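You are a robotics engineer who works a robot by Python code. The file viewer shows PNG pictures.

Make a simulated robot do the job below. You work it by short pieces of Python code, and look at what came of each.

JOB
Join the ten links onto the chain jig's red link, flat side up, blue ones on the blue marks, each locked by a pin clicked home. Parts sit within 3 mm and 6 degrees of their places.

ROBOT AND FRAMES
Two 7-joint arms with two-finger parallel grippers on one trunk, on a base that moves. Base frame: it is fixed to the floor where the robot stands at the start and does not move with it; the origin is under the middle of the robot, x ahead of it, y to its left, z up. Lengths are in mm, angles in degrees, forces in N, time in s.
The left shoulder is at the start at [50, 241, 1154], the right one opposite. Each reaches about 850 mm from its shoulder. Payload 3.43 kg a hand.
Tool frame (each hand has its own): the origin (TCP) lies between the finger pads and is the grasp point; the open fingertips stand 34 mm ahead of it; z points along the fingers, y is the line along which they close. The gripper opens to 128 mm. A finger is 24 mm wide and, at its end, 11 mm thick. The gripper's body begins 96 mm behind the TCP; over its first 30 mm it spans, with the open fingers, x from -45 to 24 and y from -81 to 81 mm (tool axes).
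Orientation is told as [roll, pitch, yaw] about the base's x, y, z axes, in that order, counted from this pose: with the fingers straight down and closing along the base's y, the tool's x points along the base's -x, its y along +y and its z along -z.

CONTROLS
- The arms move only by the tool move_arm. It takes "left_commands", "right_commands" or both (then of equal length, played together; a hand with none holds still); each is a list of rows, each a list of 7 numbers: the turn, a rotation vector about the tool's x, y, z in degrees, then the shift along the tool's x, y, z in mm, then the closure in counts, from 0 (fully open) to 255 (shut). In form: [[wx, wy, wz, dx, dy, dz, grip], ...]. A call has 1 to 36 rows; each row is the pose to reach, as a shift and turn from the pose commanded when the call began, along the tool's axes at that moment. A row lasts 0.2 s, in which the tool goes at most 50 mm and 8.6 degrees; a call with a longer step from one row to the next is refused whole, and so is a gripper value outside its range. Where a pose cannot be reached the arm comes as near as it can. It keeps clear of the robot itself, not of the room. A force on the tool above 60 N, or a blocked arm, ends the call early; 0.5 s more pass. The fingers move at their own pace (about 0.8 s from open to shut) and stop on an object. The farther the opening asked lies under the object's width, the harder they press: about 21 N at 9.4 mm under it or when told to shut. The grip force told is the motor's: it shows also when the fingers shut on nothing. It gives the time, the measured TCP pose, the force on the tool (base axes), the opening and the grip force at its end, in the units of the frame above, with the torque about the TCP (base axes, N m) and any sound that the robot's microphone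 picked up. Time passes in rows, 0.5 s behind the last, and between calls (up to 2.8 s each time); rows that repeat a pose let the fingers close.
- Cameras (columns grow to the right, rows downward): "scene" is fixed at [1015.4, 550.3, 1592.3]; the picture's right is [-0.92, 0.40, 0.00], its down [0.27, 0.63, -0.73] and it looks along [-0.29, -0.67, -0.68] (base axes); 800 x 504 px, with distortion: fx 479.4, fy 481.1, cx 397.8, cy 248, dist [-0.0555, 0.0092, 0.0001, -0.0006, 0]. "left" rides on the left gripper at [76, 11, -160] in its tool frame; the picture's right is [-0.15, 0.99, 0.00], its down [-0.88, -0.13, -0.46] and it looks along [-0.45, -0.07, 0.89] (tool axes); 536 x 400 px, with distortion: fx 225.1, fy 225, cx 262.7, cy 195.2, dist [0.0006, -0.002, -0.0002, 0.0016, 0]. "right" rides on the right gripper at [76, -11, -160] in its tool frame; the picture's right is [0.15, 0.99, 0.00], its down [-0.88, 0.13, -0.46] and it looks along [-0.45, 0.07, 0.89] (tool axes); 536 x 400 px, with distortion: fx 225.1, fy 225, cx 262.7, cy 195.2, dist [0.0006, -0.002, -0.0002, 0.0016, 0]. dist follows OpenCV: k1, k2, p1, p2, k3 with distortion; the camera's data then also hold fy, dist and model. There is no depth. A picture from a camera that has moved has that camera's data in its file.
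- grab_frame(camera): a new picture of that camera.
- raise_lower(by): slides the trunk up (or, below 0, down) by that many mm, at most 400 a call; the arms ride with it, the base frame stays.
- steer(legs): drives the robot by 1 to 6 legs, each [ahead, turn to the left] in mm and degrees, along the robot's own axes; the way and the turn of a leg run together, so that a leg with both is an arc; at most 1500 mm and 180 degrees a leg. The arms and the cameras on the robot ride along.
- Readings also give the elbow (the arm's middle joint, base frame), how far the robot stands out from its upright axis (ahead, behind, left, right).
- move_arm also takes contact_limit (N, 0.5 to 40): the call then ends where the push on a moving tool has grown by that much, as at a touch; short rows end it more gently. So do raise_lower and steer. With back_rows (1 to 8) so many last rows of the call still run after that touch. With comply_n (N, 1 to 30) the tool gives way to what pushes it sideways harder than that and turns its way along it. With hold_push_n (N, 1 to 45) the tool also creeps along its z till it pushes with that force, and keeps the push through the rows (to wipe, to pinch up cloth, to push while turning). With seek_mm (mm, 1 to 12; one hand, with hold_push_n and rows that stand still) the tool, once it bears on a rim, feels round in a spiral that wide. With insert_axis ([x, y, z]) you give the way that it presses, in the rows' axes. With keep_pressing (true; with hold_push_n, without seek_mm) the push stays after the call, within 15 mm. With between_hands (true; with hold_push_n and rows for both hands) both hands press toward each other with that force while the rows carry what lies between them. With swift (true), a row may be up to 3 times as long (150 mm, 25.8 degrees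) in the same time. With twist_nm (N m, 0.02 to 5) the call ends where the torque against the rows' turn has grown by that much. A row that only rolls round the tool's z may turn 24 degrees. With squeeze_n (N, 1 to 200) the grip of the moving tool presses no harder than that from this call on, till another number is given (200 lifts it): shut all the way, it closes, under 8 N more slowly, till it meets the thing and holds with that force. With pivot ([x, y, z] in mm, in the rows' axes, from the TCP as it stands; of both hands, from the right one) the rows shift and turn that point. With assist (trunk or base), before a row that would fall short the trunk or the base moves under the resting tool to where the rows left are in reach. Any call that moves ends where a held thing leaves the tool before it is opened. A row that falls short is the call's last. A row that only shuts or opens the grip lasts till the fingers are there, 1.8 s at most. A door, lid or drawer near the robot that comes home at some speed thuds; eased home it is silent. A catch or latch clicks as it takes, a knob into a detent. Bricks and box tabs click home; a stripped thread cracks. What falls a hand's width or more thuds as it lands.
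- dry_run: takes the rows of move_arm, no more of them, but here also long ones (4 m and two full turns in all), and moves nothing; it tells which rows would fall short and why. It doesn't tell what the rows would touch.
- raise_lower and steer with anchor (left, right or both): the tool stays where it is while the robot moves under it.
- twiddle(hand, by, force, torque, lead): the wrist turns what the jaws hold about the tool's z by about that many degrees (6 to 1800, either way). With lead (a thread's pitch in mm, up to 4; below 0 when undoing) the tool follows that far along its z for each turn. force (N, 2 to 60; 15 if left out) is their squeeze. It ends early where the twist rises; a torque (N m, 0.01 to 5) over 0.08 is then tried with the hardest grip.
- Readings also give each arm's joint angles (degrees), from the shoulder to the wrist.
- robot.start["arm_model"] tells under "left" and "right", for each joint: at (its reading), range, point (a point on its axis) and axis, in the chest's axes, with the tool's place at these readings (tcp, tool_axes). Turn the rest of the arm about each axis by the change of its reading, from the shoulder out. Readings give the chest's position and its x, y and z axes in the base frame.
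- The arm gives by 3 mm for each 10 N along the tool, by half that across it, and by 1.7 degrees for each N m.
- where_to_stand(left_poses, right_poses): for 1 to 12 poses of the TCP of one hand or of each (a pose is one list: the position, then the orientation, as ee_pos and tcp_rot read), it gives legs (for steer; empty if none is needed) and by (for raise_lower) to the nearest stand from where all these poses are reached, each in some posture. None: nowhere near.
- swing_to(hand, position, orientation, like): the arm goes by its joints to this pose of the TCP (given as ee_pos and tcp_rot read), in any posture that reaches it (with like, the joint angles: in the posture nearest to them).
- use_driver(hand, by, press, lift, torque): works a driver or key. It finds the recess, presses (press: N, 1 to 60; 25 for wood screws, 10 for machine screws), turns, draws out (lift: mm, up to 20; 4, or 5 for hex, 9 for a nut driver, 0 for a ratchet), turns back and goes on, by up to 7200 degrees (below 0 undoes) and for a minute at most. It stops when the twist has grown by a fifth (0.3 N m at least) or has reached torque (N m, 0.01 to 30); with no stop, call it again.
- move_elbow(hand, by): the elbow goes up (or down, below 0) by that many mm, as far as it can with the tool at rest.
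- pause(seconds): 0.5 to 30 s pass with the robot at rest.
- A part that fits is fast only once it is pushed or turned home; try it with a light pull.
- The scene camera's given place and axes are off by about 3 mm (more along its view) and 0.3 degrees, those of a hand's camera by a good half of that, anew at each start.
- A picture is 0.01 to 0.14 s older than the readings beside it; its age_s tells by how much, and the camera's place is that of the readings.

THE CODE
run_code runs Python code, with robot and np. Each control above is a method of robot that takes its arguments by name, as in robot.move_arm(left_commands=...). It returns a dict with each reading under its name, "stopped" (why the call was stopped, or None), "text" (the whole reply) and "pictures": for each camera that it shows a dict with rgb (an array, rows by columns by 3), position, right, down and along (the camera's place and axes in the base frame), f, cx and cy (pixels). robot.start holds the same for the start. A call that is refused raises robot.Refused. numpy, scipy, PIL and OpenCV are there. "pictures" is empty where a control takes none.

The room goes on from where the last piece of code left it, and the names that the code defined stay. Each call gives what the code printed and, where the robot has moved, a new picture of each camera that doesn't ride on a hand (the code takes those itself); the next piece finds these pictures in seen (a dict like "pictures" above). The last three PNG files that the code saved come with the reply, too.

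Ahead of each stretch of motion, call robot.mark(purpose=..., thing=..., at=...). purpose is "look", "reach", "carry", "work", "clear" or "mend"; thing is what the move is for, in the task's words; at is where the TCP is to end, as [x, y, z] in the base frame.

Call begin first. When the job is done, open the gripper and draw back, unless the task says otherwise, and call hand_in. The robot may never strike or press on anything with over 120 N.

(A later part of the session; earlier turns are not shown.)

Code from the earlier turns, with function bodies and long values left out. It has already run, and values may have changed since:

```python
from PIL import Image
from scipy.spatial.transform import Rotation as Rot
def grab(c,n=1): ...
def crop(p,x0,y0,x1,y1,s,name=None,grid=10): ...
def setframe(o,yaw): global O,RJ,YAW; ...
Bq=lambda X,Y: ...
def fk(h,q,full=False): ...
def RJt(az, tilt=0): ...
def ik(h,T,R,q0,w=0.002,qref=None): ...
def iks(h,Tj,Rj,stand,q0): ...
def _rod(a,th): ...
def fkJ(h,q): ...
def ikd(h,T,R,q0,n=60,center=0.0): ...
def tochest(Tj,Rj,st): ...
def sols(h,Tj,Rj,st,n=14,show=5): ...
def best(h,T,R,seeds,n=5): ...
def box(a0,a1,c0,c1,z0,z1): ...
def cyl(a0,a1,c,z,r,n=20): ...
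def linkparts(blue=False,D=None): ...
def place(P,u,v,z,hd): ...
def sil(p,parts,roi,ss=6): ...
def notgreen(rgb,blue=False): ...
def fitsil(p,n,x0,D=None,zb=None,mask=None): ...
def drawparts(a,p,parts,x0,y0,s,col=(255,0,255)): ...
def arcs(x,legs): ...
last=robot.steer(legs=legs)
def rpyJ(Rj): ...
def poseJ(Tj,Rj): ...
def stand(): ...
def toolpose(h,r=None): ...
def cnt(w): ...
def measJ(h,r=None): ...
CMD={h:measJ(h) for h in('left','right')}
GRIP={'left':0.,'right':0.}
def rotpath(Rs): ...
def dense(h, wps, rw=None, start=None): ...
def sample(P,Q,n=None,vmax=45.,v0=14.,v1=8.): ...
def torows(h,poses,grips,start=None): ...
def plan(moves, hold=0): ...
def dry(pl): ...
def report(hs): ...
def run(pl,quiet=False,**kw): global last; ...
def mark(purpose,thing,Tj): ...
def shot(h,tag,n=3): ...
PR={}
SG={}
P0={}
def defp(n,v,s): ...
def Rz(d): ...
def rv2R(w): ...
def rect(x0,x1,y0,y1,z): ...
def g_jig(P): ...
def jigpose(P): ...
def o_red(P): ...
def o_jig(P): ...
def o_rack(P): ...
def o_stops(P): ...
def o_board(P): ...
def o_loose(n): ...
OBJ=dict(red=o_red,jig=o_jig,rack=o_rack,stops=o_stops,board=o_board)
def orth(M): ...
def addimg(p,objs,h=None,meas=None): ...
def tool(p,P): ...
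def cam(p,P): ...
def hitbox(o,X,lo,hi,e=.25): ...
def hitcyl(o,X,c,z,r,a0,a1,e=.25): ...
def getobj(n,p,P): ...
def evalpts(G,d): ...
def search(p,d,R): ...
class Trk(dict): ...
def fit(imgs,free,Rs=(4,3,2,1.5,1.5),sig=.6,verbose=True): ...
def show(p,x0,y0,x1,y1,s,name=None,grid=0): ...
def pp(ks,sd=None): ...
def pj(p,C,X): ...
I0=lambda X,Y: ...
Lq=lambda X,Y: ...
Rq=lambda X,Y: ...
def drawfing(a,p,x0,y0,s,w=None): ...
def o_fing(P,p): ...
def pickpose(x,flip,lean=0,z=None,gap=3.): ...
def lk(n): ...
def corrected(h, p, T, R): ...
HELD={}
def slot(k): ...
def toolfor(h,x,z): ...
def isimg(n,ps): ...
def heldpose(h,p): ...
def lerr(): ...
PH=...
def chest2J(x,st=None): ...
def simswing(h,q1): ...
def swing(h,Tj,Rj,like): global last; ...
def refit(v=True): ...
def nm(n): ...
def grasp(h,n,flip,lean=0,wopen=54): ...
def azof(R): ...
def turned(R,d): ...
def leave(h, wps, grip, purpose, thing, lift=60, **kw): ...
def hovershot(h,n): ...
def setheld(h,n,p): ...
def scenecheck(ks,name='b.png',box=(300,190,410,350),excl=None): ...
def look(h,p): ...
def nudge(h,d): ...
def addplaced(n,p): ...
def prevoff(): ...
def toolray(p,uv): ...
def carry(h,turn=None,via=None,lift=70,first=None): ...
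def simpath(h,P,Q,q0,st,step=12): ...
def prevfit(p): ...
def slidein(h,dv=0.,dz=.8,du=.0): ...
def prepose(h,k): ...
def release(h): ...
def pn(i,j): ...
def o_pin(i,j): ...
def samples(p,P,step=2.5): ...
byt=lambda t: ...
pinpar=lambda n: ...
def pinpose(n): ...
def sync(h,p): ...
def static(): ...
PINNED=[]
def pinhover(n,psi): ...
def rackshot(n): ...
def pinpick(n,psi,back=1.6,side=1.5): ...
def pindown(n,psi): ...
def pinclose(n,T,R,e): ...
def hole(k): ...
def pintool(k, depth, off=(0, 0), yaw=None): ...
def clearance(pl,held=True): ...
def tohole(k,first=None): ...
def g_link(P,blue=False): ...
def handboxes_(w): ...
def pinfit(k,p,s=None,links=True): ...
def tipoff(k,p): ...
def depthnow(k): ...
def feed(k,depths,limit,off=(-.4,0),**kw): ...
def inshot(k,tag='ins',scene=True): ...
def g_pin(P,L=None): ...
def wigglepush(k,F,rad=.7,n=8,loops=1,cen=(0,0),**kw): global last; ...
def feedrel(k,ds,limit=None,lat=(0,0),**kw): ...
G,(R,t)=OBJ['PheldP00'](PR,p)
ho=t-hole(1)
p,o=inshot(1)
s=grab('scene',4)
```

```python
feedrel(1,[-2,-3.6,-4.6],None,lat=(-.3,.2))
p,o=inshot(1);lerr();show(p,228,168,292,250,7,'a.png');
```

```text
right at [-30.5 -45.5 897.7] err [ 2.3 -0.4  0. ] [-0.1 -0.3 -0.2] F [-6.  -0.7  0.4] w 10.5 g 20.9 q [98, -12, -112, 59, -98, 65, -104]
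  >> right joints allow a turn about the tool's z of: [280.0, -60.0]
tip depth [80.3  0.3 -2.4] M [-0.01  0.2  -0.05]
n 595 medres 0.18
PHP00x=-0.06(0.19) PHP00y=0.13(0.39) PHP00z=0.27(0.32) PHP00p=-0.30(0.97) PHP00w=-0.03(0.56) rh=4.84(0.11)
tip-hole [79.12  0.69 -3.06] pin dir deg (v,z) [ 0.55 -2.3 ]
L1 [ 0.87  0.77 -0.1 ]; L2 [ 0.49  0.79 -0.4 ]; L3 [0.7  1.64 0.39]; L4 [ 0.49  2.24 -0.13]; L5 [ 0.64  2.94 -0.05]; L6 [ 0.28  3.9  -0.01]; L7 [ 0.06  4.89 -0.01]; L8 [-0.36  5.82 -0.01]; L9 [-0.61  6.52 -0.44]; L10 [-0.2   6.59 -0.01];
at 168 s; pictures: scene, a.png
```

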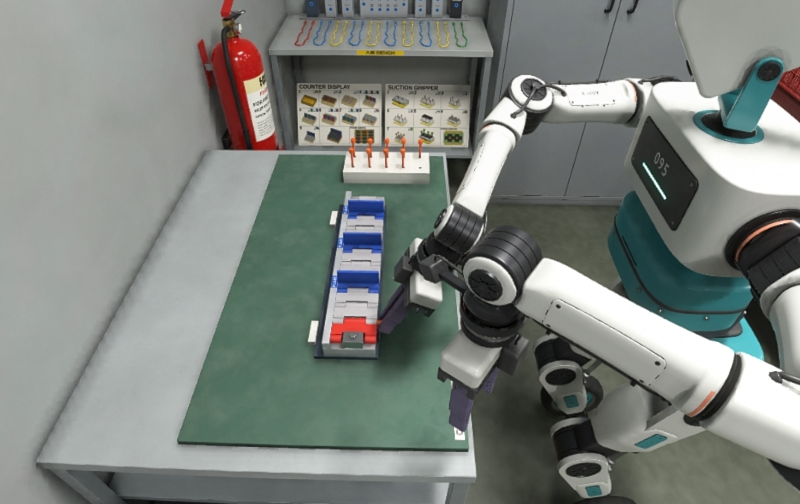

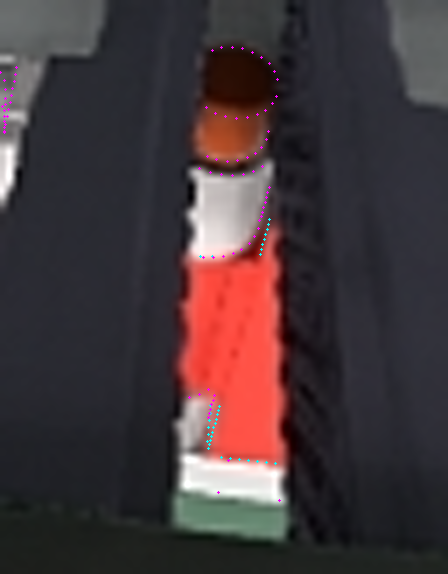

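```python
feedrel(1,[-2.5,-4.5,-6],None)
p,o=inshot(1);lerr();show(p,228,168,292,250,7,'a.png');
```

```text
right at [-31.2 -46.3 897.7] err [ 7.6 -1.2  0. ] [-0.1 -0.8 -0. ] F [ 1.4  1.6 -0.3] w 10.5 g 20.7 q [98, -11, -112, 61, -98, 65, -103]
  >> right joints allow a turn about the tool's z of: [280.0, -70.0]
tip depth [79.7 -0.  -1.6] M [0.04 0.01 0.07]
n 601 medres 0.19
PHP00x=-0.01(0.20) PHP00y=0.17(0.39) PHP00z=0.32(0.32) PHP00p=-0.69(1.01) PHP00w=0.08(0.57) rh=4.91(0.10)
tip-hole [78.54  0.33 -1.34] pin dir deg (v,z) [ 0.46 -1.26]
L1 [ 0.84  0.18 -0.1 ]; L2 [ 0.23  0.49 -0.4 ]; L3 [0.59 1.4  0.39]; L4 [ 0.57  2.11 -0.13]; L5 [ 0.7   2.83 -0.05]; L6 [ 0.46  3.82 -0.01]; L7 [-0.02  4.92 -0.01]; L8 [-0.29  5.82 -0.01]; L9 [-0.61  6.52 -0.44]; L10 [-0.2   6.59 -0.01];
at 169 s; pictures: scene, a.png
```

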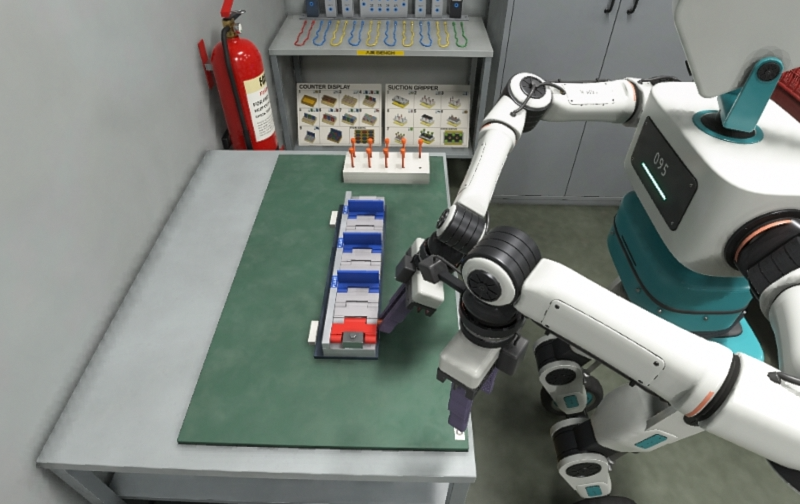

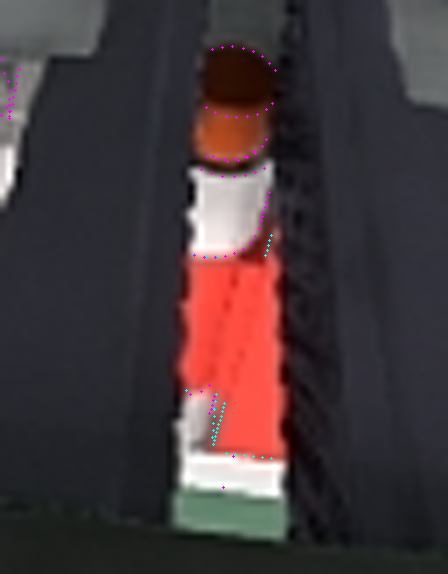

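```python
feedrel(1,[-2.5,-4.5],None)
p,o=inshot(1);show(p,228,168,292,250,7,'a.png');s=grab('scene',4);crop(s,345,290,420,345,10,'c.png');
```

```text
right at [-33.1 -47.5 897.9] err [10.1 -2.4  0.2] [ 0.1 -1.3 -0.1] F [ 8.3  2.5 -0.9] w 10.5 g 20.5 q [98, -11, -113, 63, -99, 65, -101]
  >> right joints allow a turn about the tool's z of: [280.0, -70.0]
tip depth [78.  -0.7  0.1] M [ 0.02 -0.06  0.09]
n 604 medres 0.19
PHP00x=-0.01(0.19) PHP00y=0.34(0.41) PHP00z=0.37(0.33) PHP00p=-0.93(0.98) PHP00w=0.12(0.56) rh=4.88(0.10)
tip-hole [77.57 -0.14 -0.14] pin dir deg (v,z) [ 0.47 -0.54]
at 169 s; pictures: scene, a.png, c.png
```

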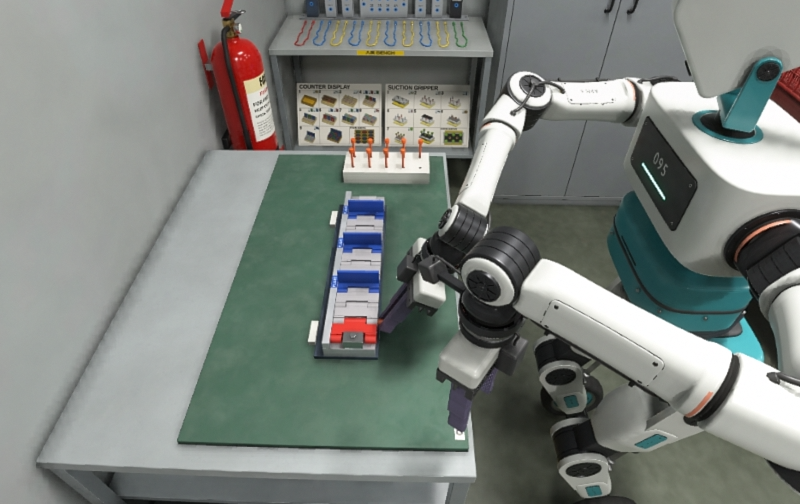

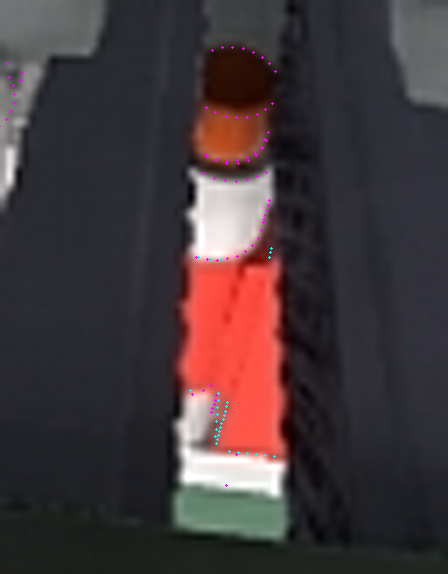

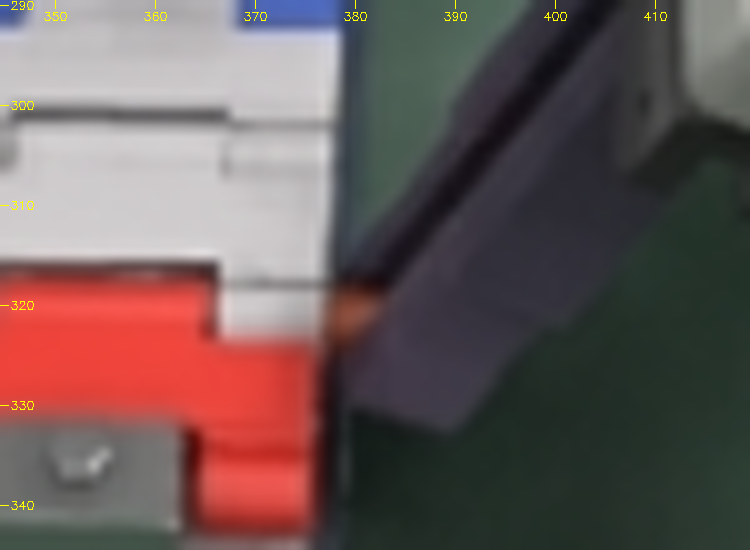

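```python
feedrel(1,[4,7.5,9.5],None)
def addpin():
    k=len(PINNED)+1;PINNED.append(HELD['right'][0]);defp('I%dd'%k,.5,1.5)
    def f(P,k=k):
        R=Rz(P['L%dh'%k]);t=np.array([P['L%du'%k],P['L%dv'%k],P['zj']])+R@[P['p']/2,P['W']/2+P['I%dd'%k],P['H']/2]
        return ([],[(0,0,P['ph'],-P['hl'],0,0)],[]),(R@np.diag([-1.,-1,1]),t)
    OBJ['I%d'%k]=f
def letgo():
    Tc,Rc=CMD['right'];F=RJ.T@np.array(last['right_wrist_force']);T=Tc+[min(0,.6*F[0]),0,0];mark('clear','pin',T+[-22,0,4])
    run({'right':([(T,Rc),(T,Rc),(T+[-8,0,1],Rc),(T+[-22,0,4],Rc)],[255.,cnt(24),cnt(24),cnt(24)])});addpin()
letgo()
def chainshot():
    p=shot('right','after%d'%len(PINNED));addimg(p,[o for o in static() if o[0]!='P' and o not in('rack','stops')]+['fing']);PH['right']=p
    fr={'L%d%s'%(j,c) for j in range(1,11) for c in 'uv'}|{'I%dd'%j for j in range(1,len(PINNED)+1)}
    for j in range(1,11):
        for c,sg in(('u',.7),('v',.7)): P0['L%d%s'%(j,c)]=PR['L%d%s'%(j,c)];SG['L%d%s'%(j,c)]=sg
    fit([p],lambda q:isimg(q,[p]) or q in fr,Rs=(2.5,2,1.5,1.5));lerr();pp(['I%dd'%j for j in range(1,len(PINNED)+1)]);print('tool vs cmd',(tool(p,PR)[0]-p['cmd'][0]).round(1));sync('right',p);return p
p=chainshot();show(p,100,150,400,260,4.4,'a.png');s=grab('scene',4);crop(s,320,270,420,350,9,'c.png');
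```

```text
right at [-31.2 -47.  897.3] err [ 2.6 -1.9 -0.4] [-0.1 -0.5 -0.2] F [-5.3 -1.2  0.5] w 10.5 g 21.0 q [98, -11, -112, 60, -98, 65, -103]
  >> right joints allow a turn about the tool's z of: [280.0, -60.0]
tip depth [79.7 -0.5 -1.8] M [-0.02  0.05 -0.11]
right at [-55.  -46.6 901.1] err [ 3.9 -1.5 -0.6] [-0.1 -0.8 -0.1] F [-0.4  0.2  0.5] w 23.4 g 0.0 q [100, -10, -112, 68, -99, 66, -98]
  >> right joints allow a turn about the tool's z of: [290.0, -70.0]
n 554 medres 0.16
L1 [ 0.77  0.37 -0.1 ]; L2 [-0.1  0.5 -0.4]; L3 [0.23 1.3  0.39]; L4 [ 0.35  1.95 -0.13]; L5 [ 0.39  2.64 -0.05]; L6 [ 0.12  3.62 -0.01]; L7 [-0.13  4.48 -0.01]; L8 [-0.14  5.47 -0.01]; L9 [-0.59  6.43 -0.44]; L10 [-0.2   6.59 -0.01]; 
I1d=0.54
tool vs cmd [ 4.4 -1.2 -0.1]
at 172 s; pictures: scene, a.png, c.png
```

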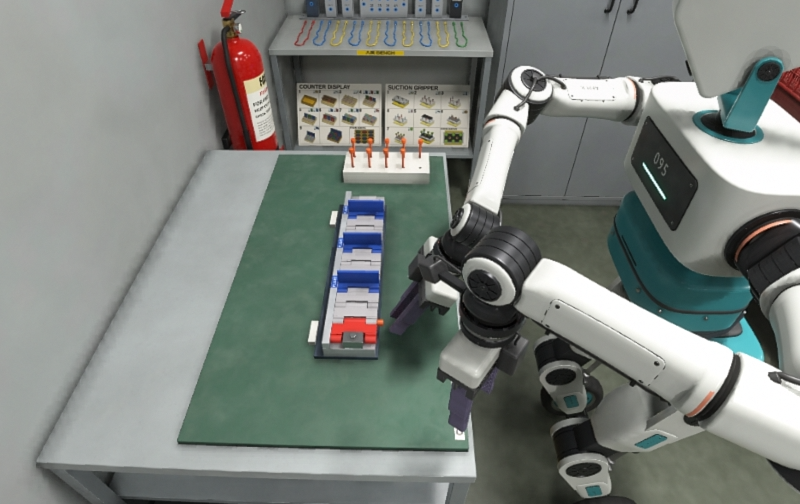

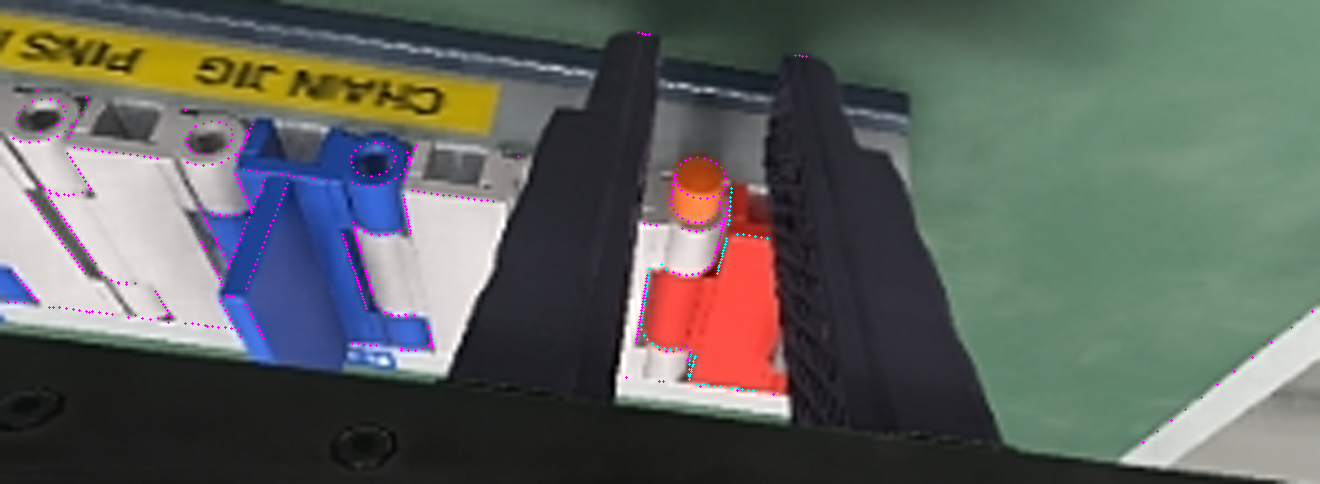

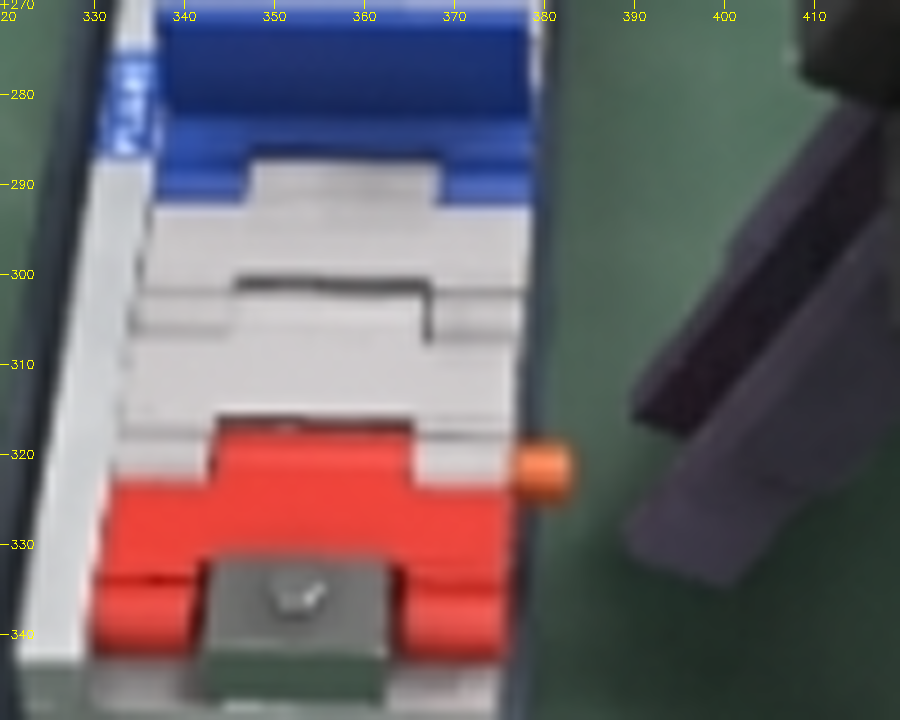

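```python
PSI=dict(P01=45,P02=40,P03=33,P04=27,P10=45,P11=40,P12=33,P13=26,P14=20)
def torack(n):
    Tc,Rc=CMD['right'];hov,R=pinhover(n,PSI[n]);rv=Rot.from_matrix(Rc.T@R).as_rotvec();Rm=lambda f:Rc@Rot.from_rotvec(rv*f).as_matrix()
    wps=[(Tc+[-30,-22,45],Rm(.06)),(np.array([.5*(hov[0]-95),hov[1]+min(90,(Tc[1]-hov[1])*.4),1000]),Rm(.72)),(hov+[-5,5,22],Rm(.97)),(hov,R)]
    pl=plan({'right':dict(wps=wps,grip=cnt(26),v0=12,v1=4)});c=clearance(pl,False);print('clear',c)
    if c[:-1].min()<6 or 'every row' not in dry(pl): return False
    mark('reach','pin',hov);run(pl);rackshot(n);return True
def takepin(n,k):
    T,R,e=pindown(n,PSI[n])
    if not pinclose(n,T,R,e): return False
    sync('right',PH['right']);Tc,Rc=CMD['right']
    pl=tohole(k,[(Tc+[0,0,66],Rc)]);c=clearance(pl);print('clear',c)
    if 'every row' not in dry(pl): return False
    return pl
def tohole(k,first):
    Tc,Rc=CMD['right'];T,R=pintool(k,-9);rv=Rot.from_matrix(Rc.T@R).as_rotvec();Rm=lambda f:Rc@Rot.from_rotvec(rv*f).as_matrix()
    mid=np.array([.35*Tc[0]-85,Tc[1]+min(120,(T[1]-Tc[1])*.4),1012])
    wps=first+[(mid,Rm(.25)),(T+[-24,-20,36],Rm(.93)),(T,R)]
    return plan({'right':dict(wps=wps,v0=7,v1=4,rw=16)})
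if torack('P01'):
    pl=takepin('P01',2);show(PH['right'],200,130,340,250,5,'a.png')
    if pl: print([ (np.round(T-CMD['right'][0],1)).tolist() for T,R in pl['right'][0][:5]])
```

```text
clear [ 35  61  61  55  54  70  59  59  74  67  66  80 101  94  74  57  43  36  31  22  18]
dry(21 rows): every row is in reach
right at [ -68.5 -593.3  958.5] err [-0.7  0.   0.6] [-0.2  0.2 -0.3] F [-0.3  1.1 -1.2] w 25.7 g 0.1 q [84, 82, -97, 77, -27, 49, -80]
  >> right joints allow a turn about the tool's z of: [260.0, -90.0]
n 563 medres 0.13
tool vs cmd [-1.1 -0.3  0.6]
right at [ -60.  -588.   942.1] err [ 2.1 -0.3  1.2] [ 0.  -0.2  0.3] F [-1.  -0.   0.1] w 21.7 g 0.0 q [82, 80, -99, 75, -23, 48, -86]
  >> right joints allow a turn about the tool's z of: [270.0, -90.0]
n 597 medres 0.13
tool vs cmd [ 1.2 -0.5  0.5]
off: along 0.5 lat -1.2 z 0.5
right at [ -60.8 -588.   940.5] err [ 1.1 -0.2 -0.2] [-0.1  0.   0. ] F [0.4 0.4 0. ] w 10.4 g 21.5 q [82, 80, -99, 75, -23, 47, -86]
  >> right joints allow a turn about the tool's z of: [270.0, -90.0]
in hand [-13.7  -0.5  32.8] [-0.88  0.01  0.48]
corner behind head underside 0.9, beside axis 1.9
clear [ 0  8 31 33 40 53 70 71 64 60 56 49 49 47 43 37 42 41 34 36 22 12  8]
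dry(23 rows): every row is in reach
[[-0.0, 0.0, 14.1], [-0.0, 0.0, 42.8], [-5.7, 15.2, 66.7], [-15.1, 40.6, 68.0], [-24.6, 66.1, 69.2]]
at 178 s; pictures: scene, a.png
```

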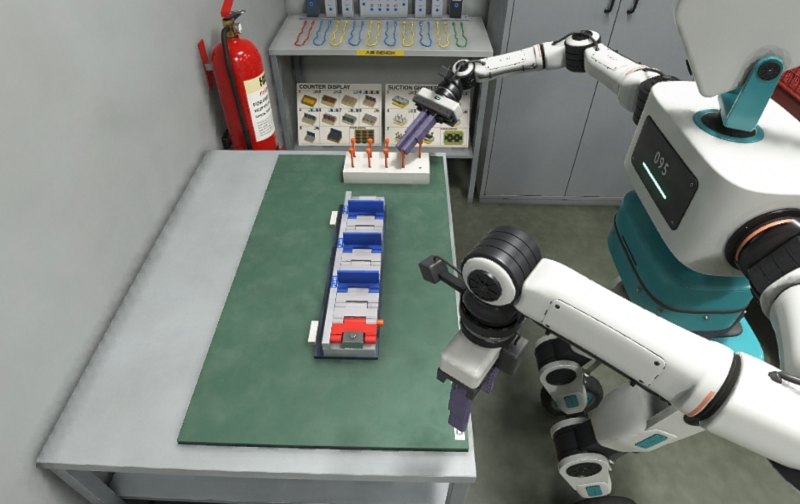

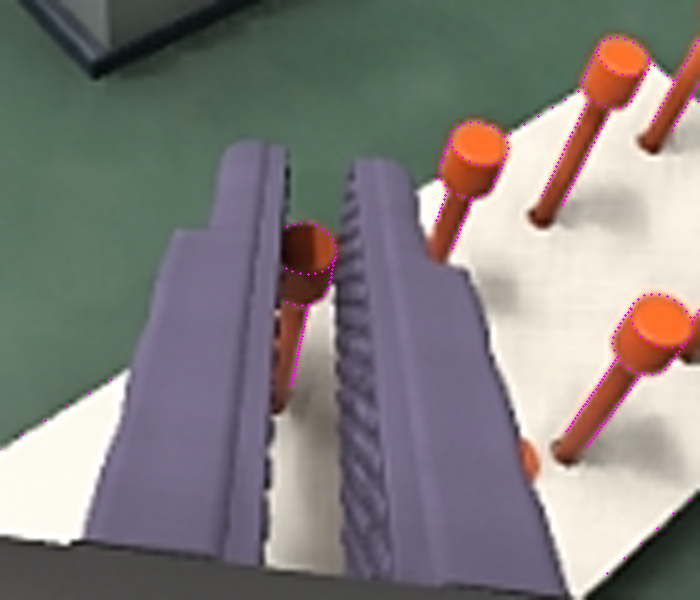

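```python
def carrypin(k):
    Tc,Rc=CMD['right'];lift=[(Tc+[0,0,z],Rc) for z in(5,15,29,45)];CMD['right']=lift[-1]
    T,R=pintool(k,-9);rv=Rot.from_matrix(Rc.T@R).as_rotvec();Rm=lambda f:Rc@Rot.from_rotvec(rv*f).as_matrix()
    mid=np.array([.35*Tc[0]-85,Tc[1]+min(120,(T[1]-Tc[1])*.45),1014])
    pl=plan({'right':dict(wps=[(Tc+[0,2,70],Rc),(mid,Rm(.25)),(T+[-24,-20,36],Rm(.93)),(T,R)],v0=10,v1=4,rw=16)});CMD['right']=(Tc,Rc)
    ps,gs=pl['right'];pl={'right':(lift+ps,[255.]*4+gs)};c=clearance(pl);print('clear',c)
    if c[4:-1].min()<7 or 'every row' not in dry(pl): return False
    mark('carry','pin',T);run(pl);return True
def aim(k):
    n=HELD['right'][0];p=shot('right','preins%d'%k);addimg(p,[o for o in static() if o[0]!='P' and o not in('rack','stops')]+['Pheld'+n]);PH['right']=p
    s=grab('scene',4);o=pinfit(k,p,s);lerr();sync('right',p)
    a=show(p,170,165,350,255,5);s['objs']=['Ptmp','L%d'%k];uv=pj(s,cam(s,PR),hole(k)).round().astype(int);b=show(s,uv[0]-20,uv[1]-14,uv[0]+70,uv[1]+14,10)
    Image.fromarray(np.vstack([a,b])).save('a.png');return o
if carrypin(2): o=aim(2)
```

```text
clear [ 0  0  0 10 28 35 37 46 60 77 68 63 59 51 47 49 46 37 41 41 34 35 23 12  8]
dry(25 rows): every row is in reach
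right at [-120.6  -83.3  894.9] err [ 0.5  0.2 -0.9] [-0.4  0.1 -0.1] F [0.2 0.4 0.3] w 10.4 g 21.6 q [103, -1, -113, 92, -108, 69, -80]
  >> right joints allow a turn about the tool's z of: [290.0, -90.0]
n 317 medres 0.19
PHP01x=-0.09(0.16) PHP01y=-0.01(0.39) PHP01z=-0.20(0.30) PHP01p=-1.69(0.54) PHP01w=0.02(0.25) rh=5.06(0.14)
tip-hole [-9.84 -0.2   0.53] pin dir deg (v,z) [0.07 1.55]
L1 [ 0.9   0.55 -0.1 ]; L2 [-0.04  0.13 -0.4 ]; L3 [0.19 1.18 0.39]; L4 [ 0.54  2.12 -0.13]; L5 [ 0.41  2.8  -0.05]; L6 [ 0.09  3.55 -0.01]; L7 [ 0.03  4.52 -0.01]; L8 [ 0.03  5.4  -0.01]; L9 [-0.61  6.26 -0.44]; L10 [-0.17  6.56 -0.01];
at 184 s; pictures: scene, a.png
```

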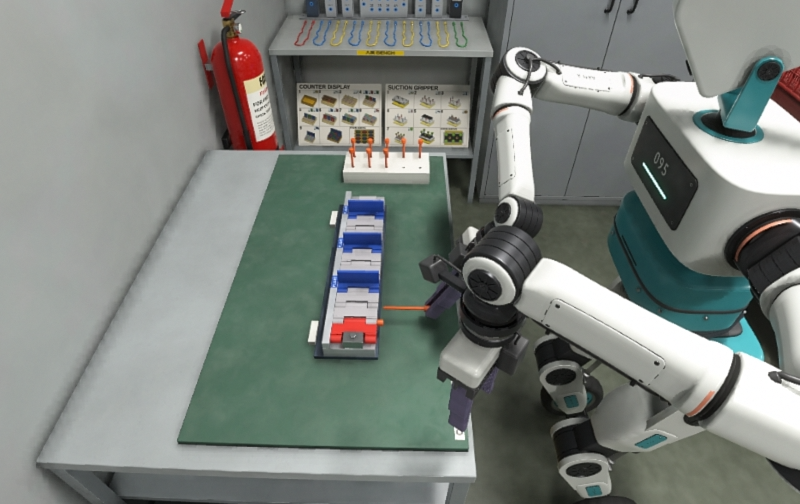

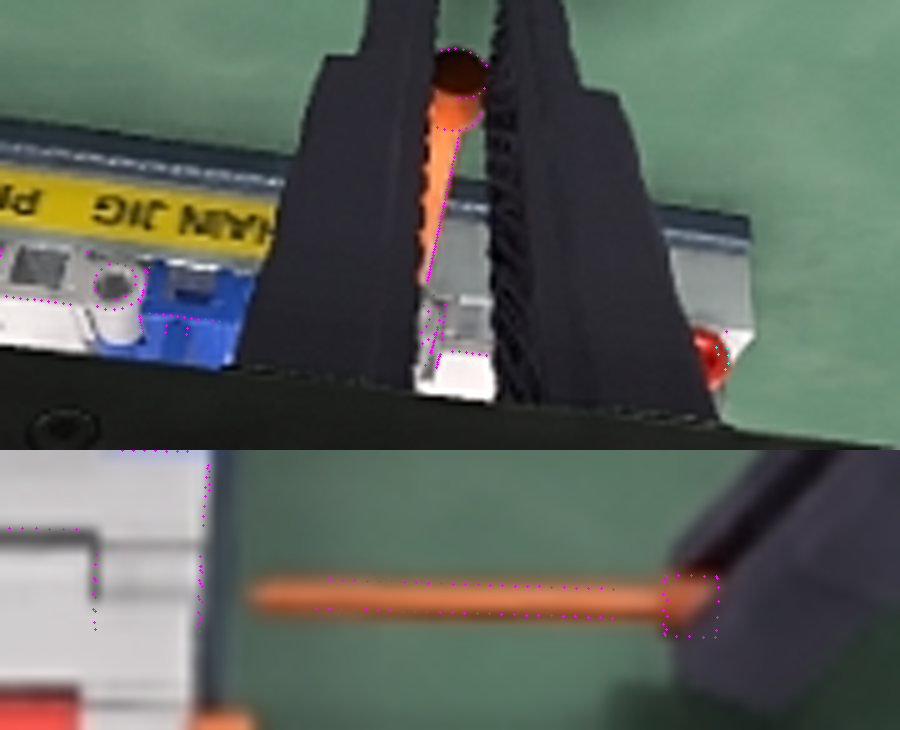

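```python
def insert(k,home=89.5):
    own=PR['L%dv'%k]-slot(k)[1];prev=(PR['L%dv'%(k-1)]-slot(k-1)[1]);tgt=np.clip(-.3,prev-.7,prev+.5)-own;print('own %.1f prev %.1f shift %.1f'%(own,prev,tgt))
    ds=[-6,-2,2.5,7.5,12.5,17.5,22.5,27.5,32.5,36];ps=[pintool(k,d,(tgt*np.clip((d+8)/30,.25,1),0)) for d in ds];mark('work','pin',pintool(k,80)[0])
    run({'right':(ps,[255.]*len(ps))},contact_limit=7);d=depthnow(k);print('depth',d.round(1))
    if last['stopped'] or abs(RJ.T@np.array(last['right_wrist_force']))[0]>4: return False
    ds=[41,46,51,56,61,66,71,76,80.5,84,86.5,88.3,home];ps=[pintool(k,d,(tgt,0)) for d in ds]
    run({'right':(ps,[255.]*len(ps))},contact_limit=24);d=depthnow(k);print('depth',d.round(1))
    return 'snap' in last['text']
ok=insert(2);print(ok)
p,o=inshot(2);show(p,228,168,292,250,5,'a.png');
```

```text
own 0.1 prev 0.6 shift -0.3
right at [-76.2 -83.3 896.9] err [-0.8  0.7  0.5] [-0.3  0.1 -0.1] F [-4.3 -1.2  1. ] w 10.4 g 20.8 q [100, -2, -112, 81, -104, 67, -91]
  >> right joints allow a turn about the tool's z of: [290.0, -80.0]
depth [35.1  0.1  0.3]
False
n 528 medres 0.18
PHP01x=-0.06(0.17) PHP01y=-0.09(0.39) PHP01z=-0.33(0.30) PHP01p=-2.59(0.66) PHP01w=-0.13(0.35) rh=4.84(0.12)
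tip-hole [34.09  0.4   1.49] pin dir deg (v,z) [0.15 0.75]
at 186 s; pictures: scene, a.png
```

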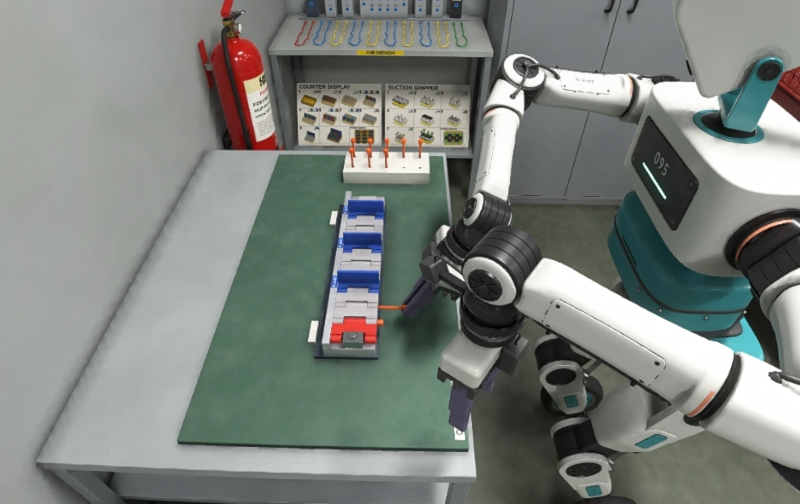

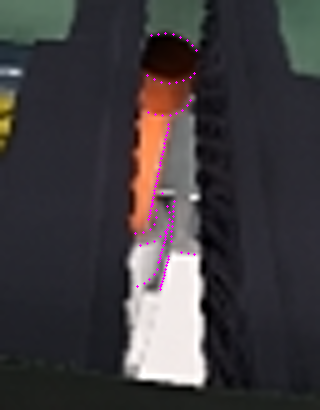

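```python
def press(k,d0=36,home=89.5):
    ds=[d for d in(36,41,46,51,56,61,66,71,76,80.5,84,86.5,88.3) if d>d0+1]+[home];feedrel(k,[d-d0 for d in ds],24);return 'snap' in last['text']
ok=press(2);print(ok)
p,o=inshot(2);show(p,228,168,292,250,5,'a.png');
```

```text
right at [-30.  -81.8 896.9] err [-8.2  2.2  0.5] [-0.4  1.  -0.1] F [-17.7  -4.1   0.8] w 10.5 g 21.0 q [98, -5, -111, 67, -101, 66, -103]
  >> right joints allow a turn about the tool's z of: [300.0, -70.0] | heard: snap
tip depth [81.   1.7  0.1] M [-0.05  0.36 -0.14]
True
n 694 medres 0.19
PHP01x=-0.06(0.19) PHP01y=0.23(0.39) PHP01z=0.04(0.33) PHP01p=-0.78(1.06) PHP01w=0.09(0.58) rh=4.98(0.10)
tip-hole [79.78  0.37 -2.84] pin dir deg (v,z) [ 0.02 -1.88]
at 189 s; pictures: scene, a.png
```

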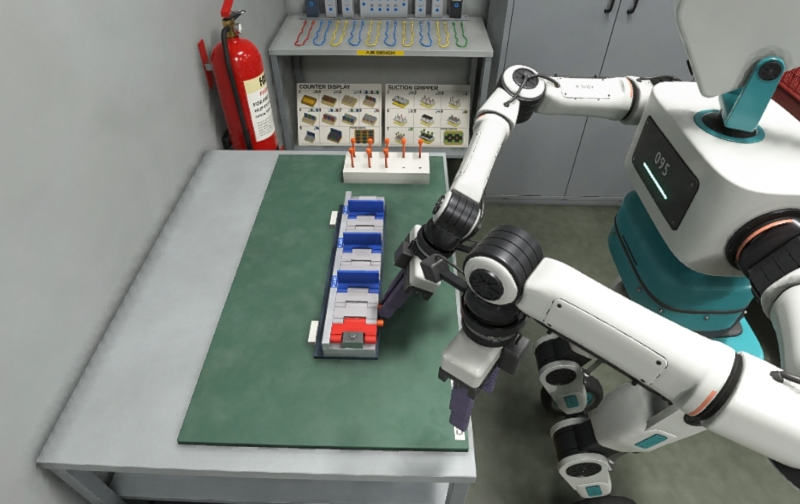

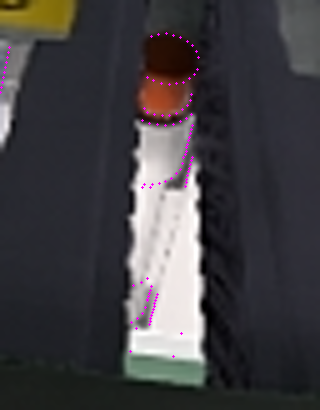

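```python
def letgo():
    Tc,Rc=CMD['right'];F=RJ.T@np.array(last['right_wrist_force']);e=measJ('right')[0][0]-Tc[0];T=Tc+[min(0,.5*(e+.47*F[0])+.3),0,0];mark('clear','pin',T+[-22,0,4])
    run({'right':([((T+Tc)/2,Rc),(T,Rc),(T,Rc),(T+[-8,0,1],Rc),(T+[-22,0,4],Rc)],[255.,255.,cnt(24),cnt(24),cnt(24)])});addpin()
letgo();p=chainshot();show(p,100,150,440,260,3.6,'b.png')
def fetch(n,k):
    if not torack(n): return False
    T,R,e=pindown(n,PSI[n])
    if np.abs(e).max()>3 or not pinclose(n,T,R,e): return False
    sync('right',PH['right'])
    if not carrypin(k): return False
    return aim(k)
o=fetch('P02',3)
```

```text
right at [-51.7 -82.7 900.9] err [0.1 1.3 0.5] [-0.2 -0.1  0. ] F [-1.3 -0.7  0.7] w 23.8 g 0.1 q [100, -3, -111, 75, -103, 67, -96]
  >> right joints allow a turn about the tool's z of: [300.0, -70.0]
n 596 medres 0.17
L1 [ 0.84  0.41 -0.1 ]; L2 [ 0.36  0.55 -0.4 ]; L3 [-0.07  1.08  0.39]; L4 [ 0.34  1.64 -0.13]; L5 [ 0.38  2.38 -0.05]; L6 [ 0.22  3.2  -0.01]; L7 [-0.03  4.04 -0.01]; L8 [-0.1   4.8  -0.01]; L9 [-0.65  6.42 -0.44]; L10 [-0.17  6.56 -0.01]; 
I1d=0.54 I2d=0.50
tool vs cmd [-0.6  0.1  0.3]
clear [32 50 52 47 55 61 48 51 67 58 57 66 85 96 88 70 54 42 36 30 22 19]
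dry(22 rows): every row is in reach
right at [ -23.3 -589.3  958.5] err [1.2 2.1 0.6] [ 0.2  0.  -0.3] F [-0.6 -0.5  0.2] w 25.7 g 0.1 q [81, 76, -93, 73, -29, 44, -76]
  >> right joints allow a turn about the tool's z of: [260.0, -100.0]
n 469 medres 0.15
tool vs cmd [0.3 1.1 0.7]
right at [ -18.6 -586.1  941.9] err [-0.3  0.2  1. ] [-0.3  0.   0.3] F [0.2 0.8 0.2] w 21.8 g 0.1 q [78, 74, -93, 70, -27, 43, -79]
  >> right joints allow a turn about the tool's z of: [270.0, -100.0]
n 486 medres 0.15
tool vs cmd [-0.2 -0.5  0.2]
off: along -0.5 lat -0.2 z 0.2
right at [ -17.6 -583.8  941.4] err [0.7 2.6 0.7] [-0.1  0.   0. ] F [-0.2  0.2  0.5] w 10.6 g 20.6 q [78, 74, -93, 71, -28, 43, -78]
  >> right joints allow a turn about the tool's z of: [270.0, -100.0]
in hand [-14.4  -0.4  33.4] [-0.87  0.02  0.49]
corner behind head underside 1.8, beside axis 1.7
clear [ 0  0  0 10 27 35 36 43 56 70 60 53 50 48 40 37 42 41 35 31 40 40 33 21 12  8]
dry(26 rows): every row is in reach
right at [-119.9 -122.7  896. ] err [ 2.4 -1.   0.1] [ 0.2  0.3 -0.2] F [-0.3  0.1  0.6] w 10.6 g 20.9 q [102, 6, -112, 100, -111, 70, -80]
  >> right joints allow a turn about the tool's z of: [290.0, -100.0]
n 349 medres 0.23
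PHP02x=-0.08(0.16) PHP02y=-0.20(0.40) PHP02z=-0.15(0.30) PHP02p=-1.28(0.55) PHP02w=-0.06(0.27) rh=4.96(0.15)
tip-hole [-8.84 -2.25  0.76] pin dir deg (v,z) [0.01 0.92]
L1 [ 1.    0.78 -0.1 ]; L2 [ 0.54  0.47 -0.4 ]; L3 [-0.08  1.3   0.39]; L4 [ 0.49  1.96 -0.13]; L5 [ 0.48  2.45 -0.05]; L6 [ 0.03  3.27 -0.01]; L7 [ 0.03  4.03 -0.01]; L8 [ 0.13  4.86 -0.01]; L9 [-0.68  6.3  -0.44]; L10 [ 0.01  6.84 -0.01];
at 204 s; pictures: scene, b.png, a.png
```

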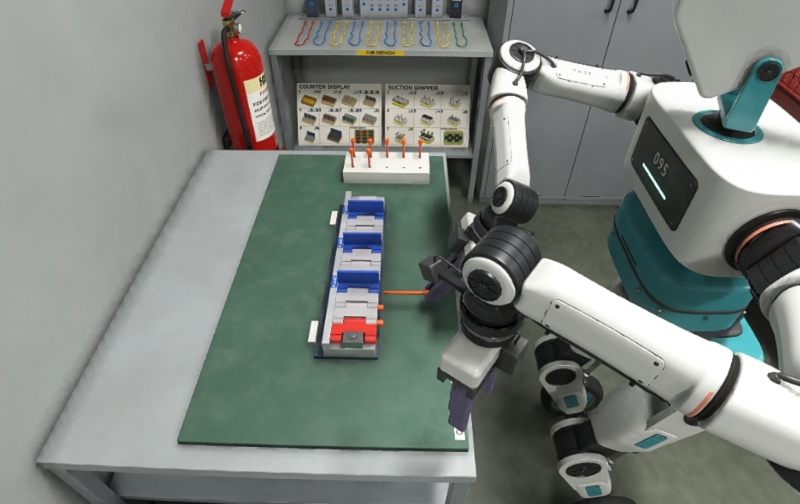

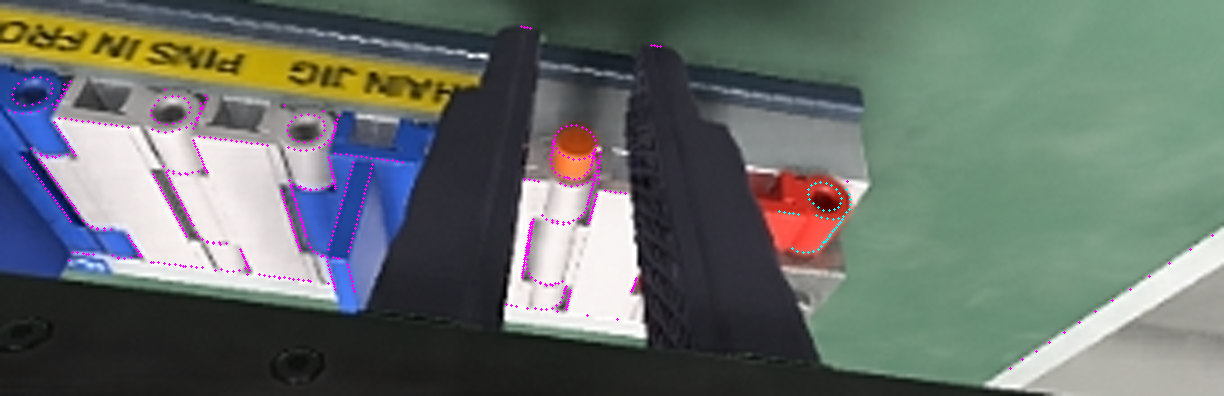

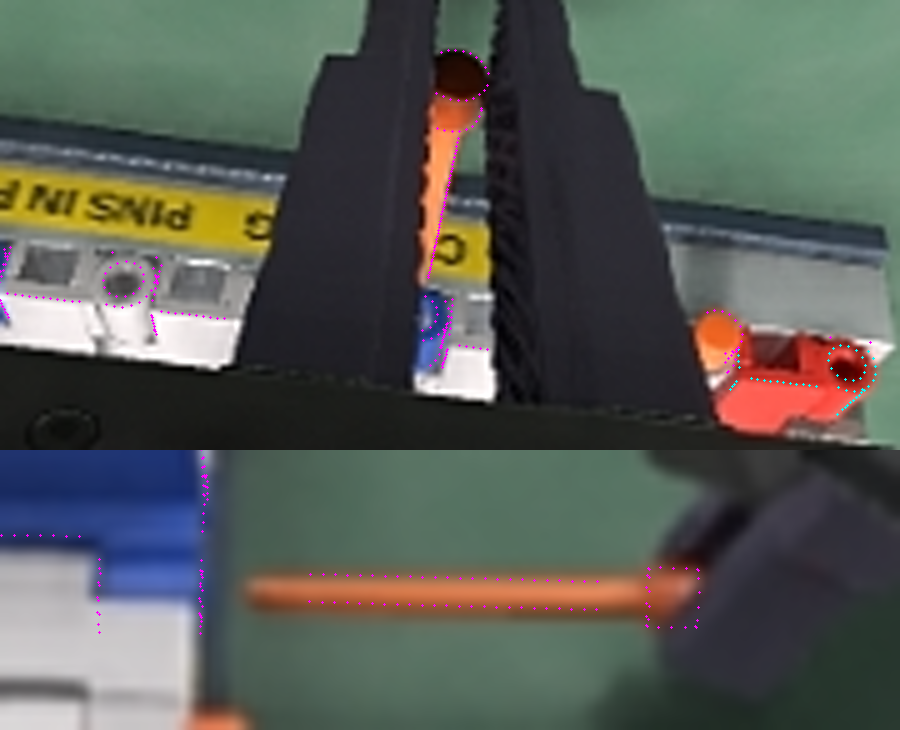

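```python
def insert(k,home=89.):
    own=PR['L%dv'%k]-slot(k)[1];prev=(PR['L%dv'%(k-1)]-slot(k-1)[1]);tgt=np.clip(-.5,prev-.9,prev+.5)-own;print('own %.1f prev %.1f shift %.1f'%(own,prev,tgt))
    sh=lambda d:tgt*np.clip((d+8)/45,.15,1)
    ds=[-7,-3.5,.5,5,10,15,20,25,28];ps=[pintool(k,d,(sh(d),0)) for d in ds];mark('work','pin',pintool(k,80)[0])
    run({'right':(ps,[255.]*len(ps))},contact_limit=7);d=depthnow(k);print('depth',d.round(1))
    if last['stopped'] or abs(RJ.T@np.array(last['right_wrist_force']))[0]>5.5: return False
    ds=[32,37,42,47,52,57,62,67,72,77,81,84,86.3,87.8,home];ps=[pintool(k,d,(sh(d),0)) for d in ds]
    run({'right':(ps,[255.]*len(ps))},contact_limit=24);d=depthnow(k);print('depth',d.round(1))
    return 'snap' in last['text']
def cycle(k,nxt):
    if not insert(k):
        p,o=inshot(k);show(p,200,168,320,250,7,'a.png');return False
    letgo();p=chainshot();show(p,100,150,440,260,3.2,'b.png')
    return fetch(nxt,k+1) if nxt else True
o=cycle(3,'P03')
```

```text
own 1.3 prev 0.5 shift -1.7
right at [ -84.1 -120.2  895.8] err [ 0.5  2.5 -0.5] [-0.4 -0.5 -0.1] F [-0.3  0.1  0.3] w 10.5 g 20.5 q [101, 5, -112, 90, -109, 68, -88]
  >> right joints allow a turn about the tool's z of: [290.0, -80.0]
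depth [28.7  0.8  0.3]
right at [ -30.5 -121.7  896.3] err [-7.   1.3 -0. ] [-0.4  0.8  0.3] F [-17.   -2.2   3.3] w 10.5 g 20.6 q [98, 2, -111, 75, -104, 66, -101]
  >> right joints allow a turn about the tool's z of: [300.0, -70.0] | heard: snap
depth [81.7 -0.1 -1.6]
right at [ -53.  -121.5  899.7] err [-0.3  1.5 -0.6] [-0.4 -0.5  0.1] F [0.4 0.3 0.3] w 24.5 g 0.0 q [100, 4, -111, 83, -107, 67, -94]
  >> right joints allow a turn about the tool's z of: [300.0, -80.0]
n 629 medres 0.19
L1 [ 0.84  0.87 -0.1 ]; L2 [ 0.59  0.76 -0.4 ]; L3 [0.16 1.36 0.39]; L4 [ 0.15  1.67 -0.13]; L5 [ 0.2   2.25 -0.05]; L6 [-0.04  2.99 -0.01]; L7 [-0.13  3.77 -0.01]; L8 [-0.    4.72 -0.01]; L9 [-0.67  6.11 -0.44]; L10 [ 0.01  6.84 -0.01]; 
I1d=1.05 I2d=0.50 I3d=0.09
tool vs cmd [-0.6  1.4 -0.7]
clear [32 48 47 53 55 43 43 55 56 50 54 67 78 83 90 75 57 43 36 31 23 19]
dry(22 rows): every row is in reach
right at [  19.2 -588.9  958.6] err [ 0.7 -0.2  0.7] [ 0.1  0.5 -0.2] F [-0.5 -0.2 -0.3] w 25.7 g 0.1 q [81, 71, -93, 70, -35, 37, -66]
  >> right joints allow a turn about the tool's z of: [260.0, -110.0]
n 345 medres 0.16
tool vs cmd [-0.7 -1.   0.1]
right at [  25.3 -583.1  940.5] err [ 0.1  1.3 -0.4] [ 0.2 -0.   0. ] F [ 0.4 -0.2 -0.1] w 21.6 g 0.0 q [78, 69, -91, 68, -33, 36, -69]
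  >> right joints allow a turn about the tool's z of: [270.0, -110.0]
n 359 medres 0.13
tool vs cmd [-0.1  0.3 -0.1]
off: along 0.0 lat 0.3 z -0.1
right at [  27.4 -583.   940.6] err [2.2 1.3 0. ] [ 0.  -0.5  0. ] F [0.2 0.4 0.9] w 10.6 g 20.5 q [78, 69, -91, 68, -32, 35, -70]
  >> right joints allow a turn about the tool's z of: [270.0, -110.0]
in hand [-14.4  -0.6  32. ] [-0.88 -0.    0.48]
corner behind head underside 1.2, beside axis 2.9
clear [ 0  0  0 10 27 35 37 42 53 64 55 47 43 41 40 32 28 31 38 38 29 29 40 37 21 12  8]
dry(27 rows): every row is in reach
right at [-122.1 -158.6  892.7] err [-1.2  0.1 -2.3] [-0.1  0.3  0.1] F [ 0.6 -0.1 -0.7] w 10.6 g 20.9 q [102, 12, -113, 104, -113, 70, -81]
  >> right joints allow a turn about the tool's z of: [290.0, -100.0]
n 327 medres 0.20
PHP03x=-0.17(0.15) PHP03y=0.02(0.37) PHP03z=-0.00(0.29) PHP03p=-1.44(0.54) PHP03w=0.14(0.27) rh=5.11(0.15)
tip-hole [-10.59  -0.85  -1.37] pin dir deg (v,z) [-0.06  1.08]
L1 [ 1.2   1.19 -0.1 ]; L2 [ 0.59  0.51 -0.4 ]; L3 [0.18 1.14 0.39]; L4 [ 0.17  2.23 -0.13]; L5 [ 0.33  2.14 -0.05]; L6 [-0.08  2.95 -0.01]; L7 [ 0.13  3.83 -0.01]; L8 [ 0.11  4.65 -0.01]; L9 [-0.85  5.87 -0.44]; L10 [ 0.06  6.55 -0.01];
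at 224 s; pictures: scene, b.png, a.png
```

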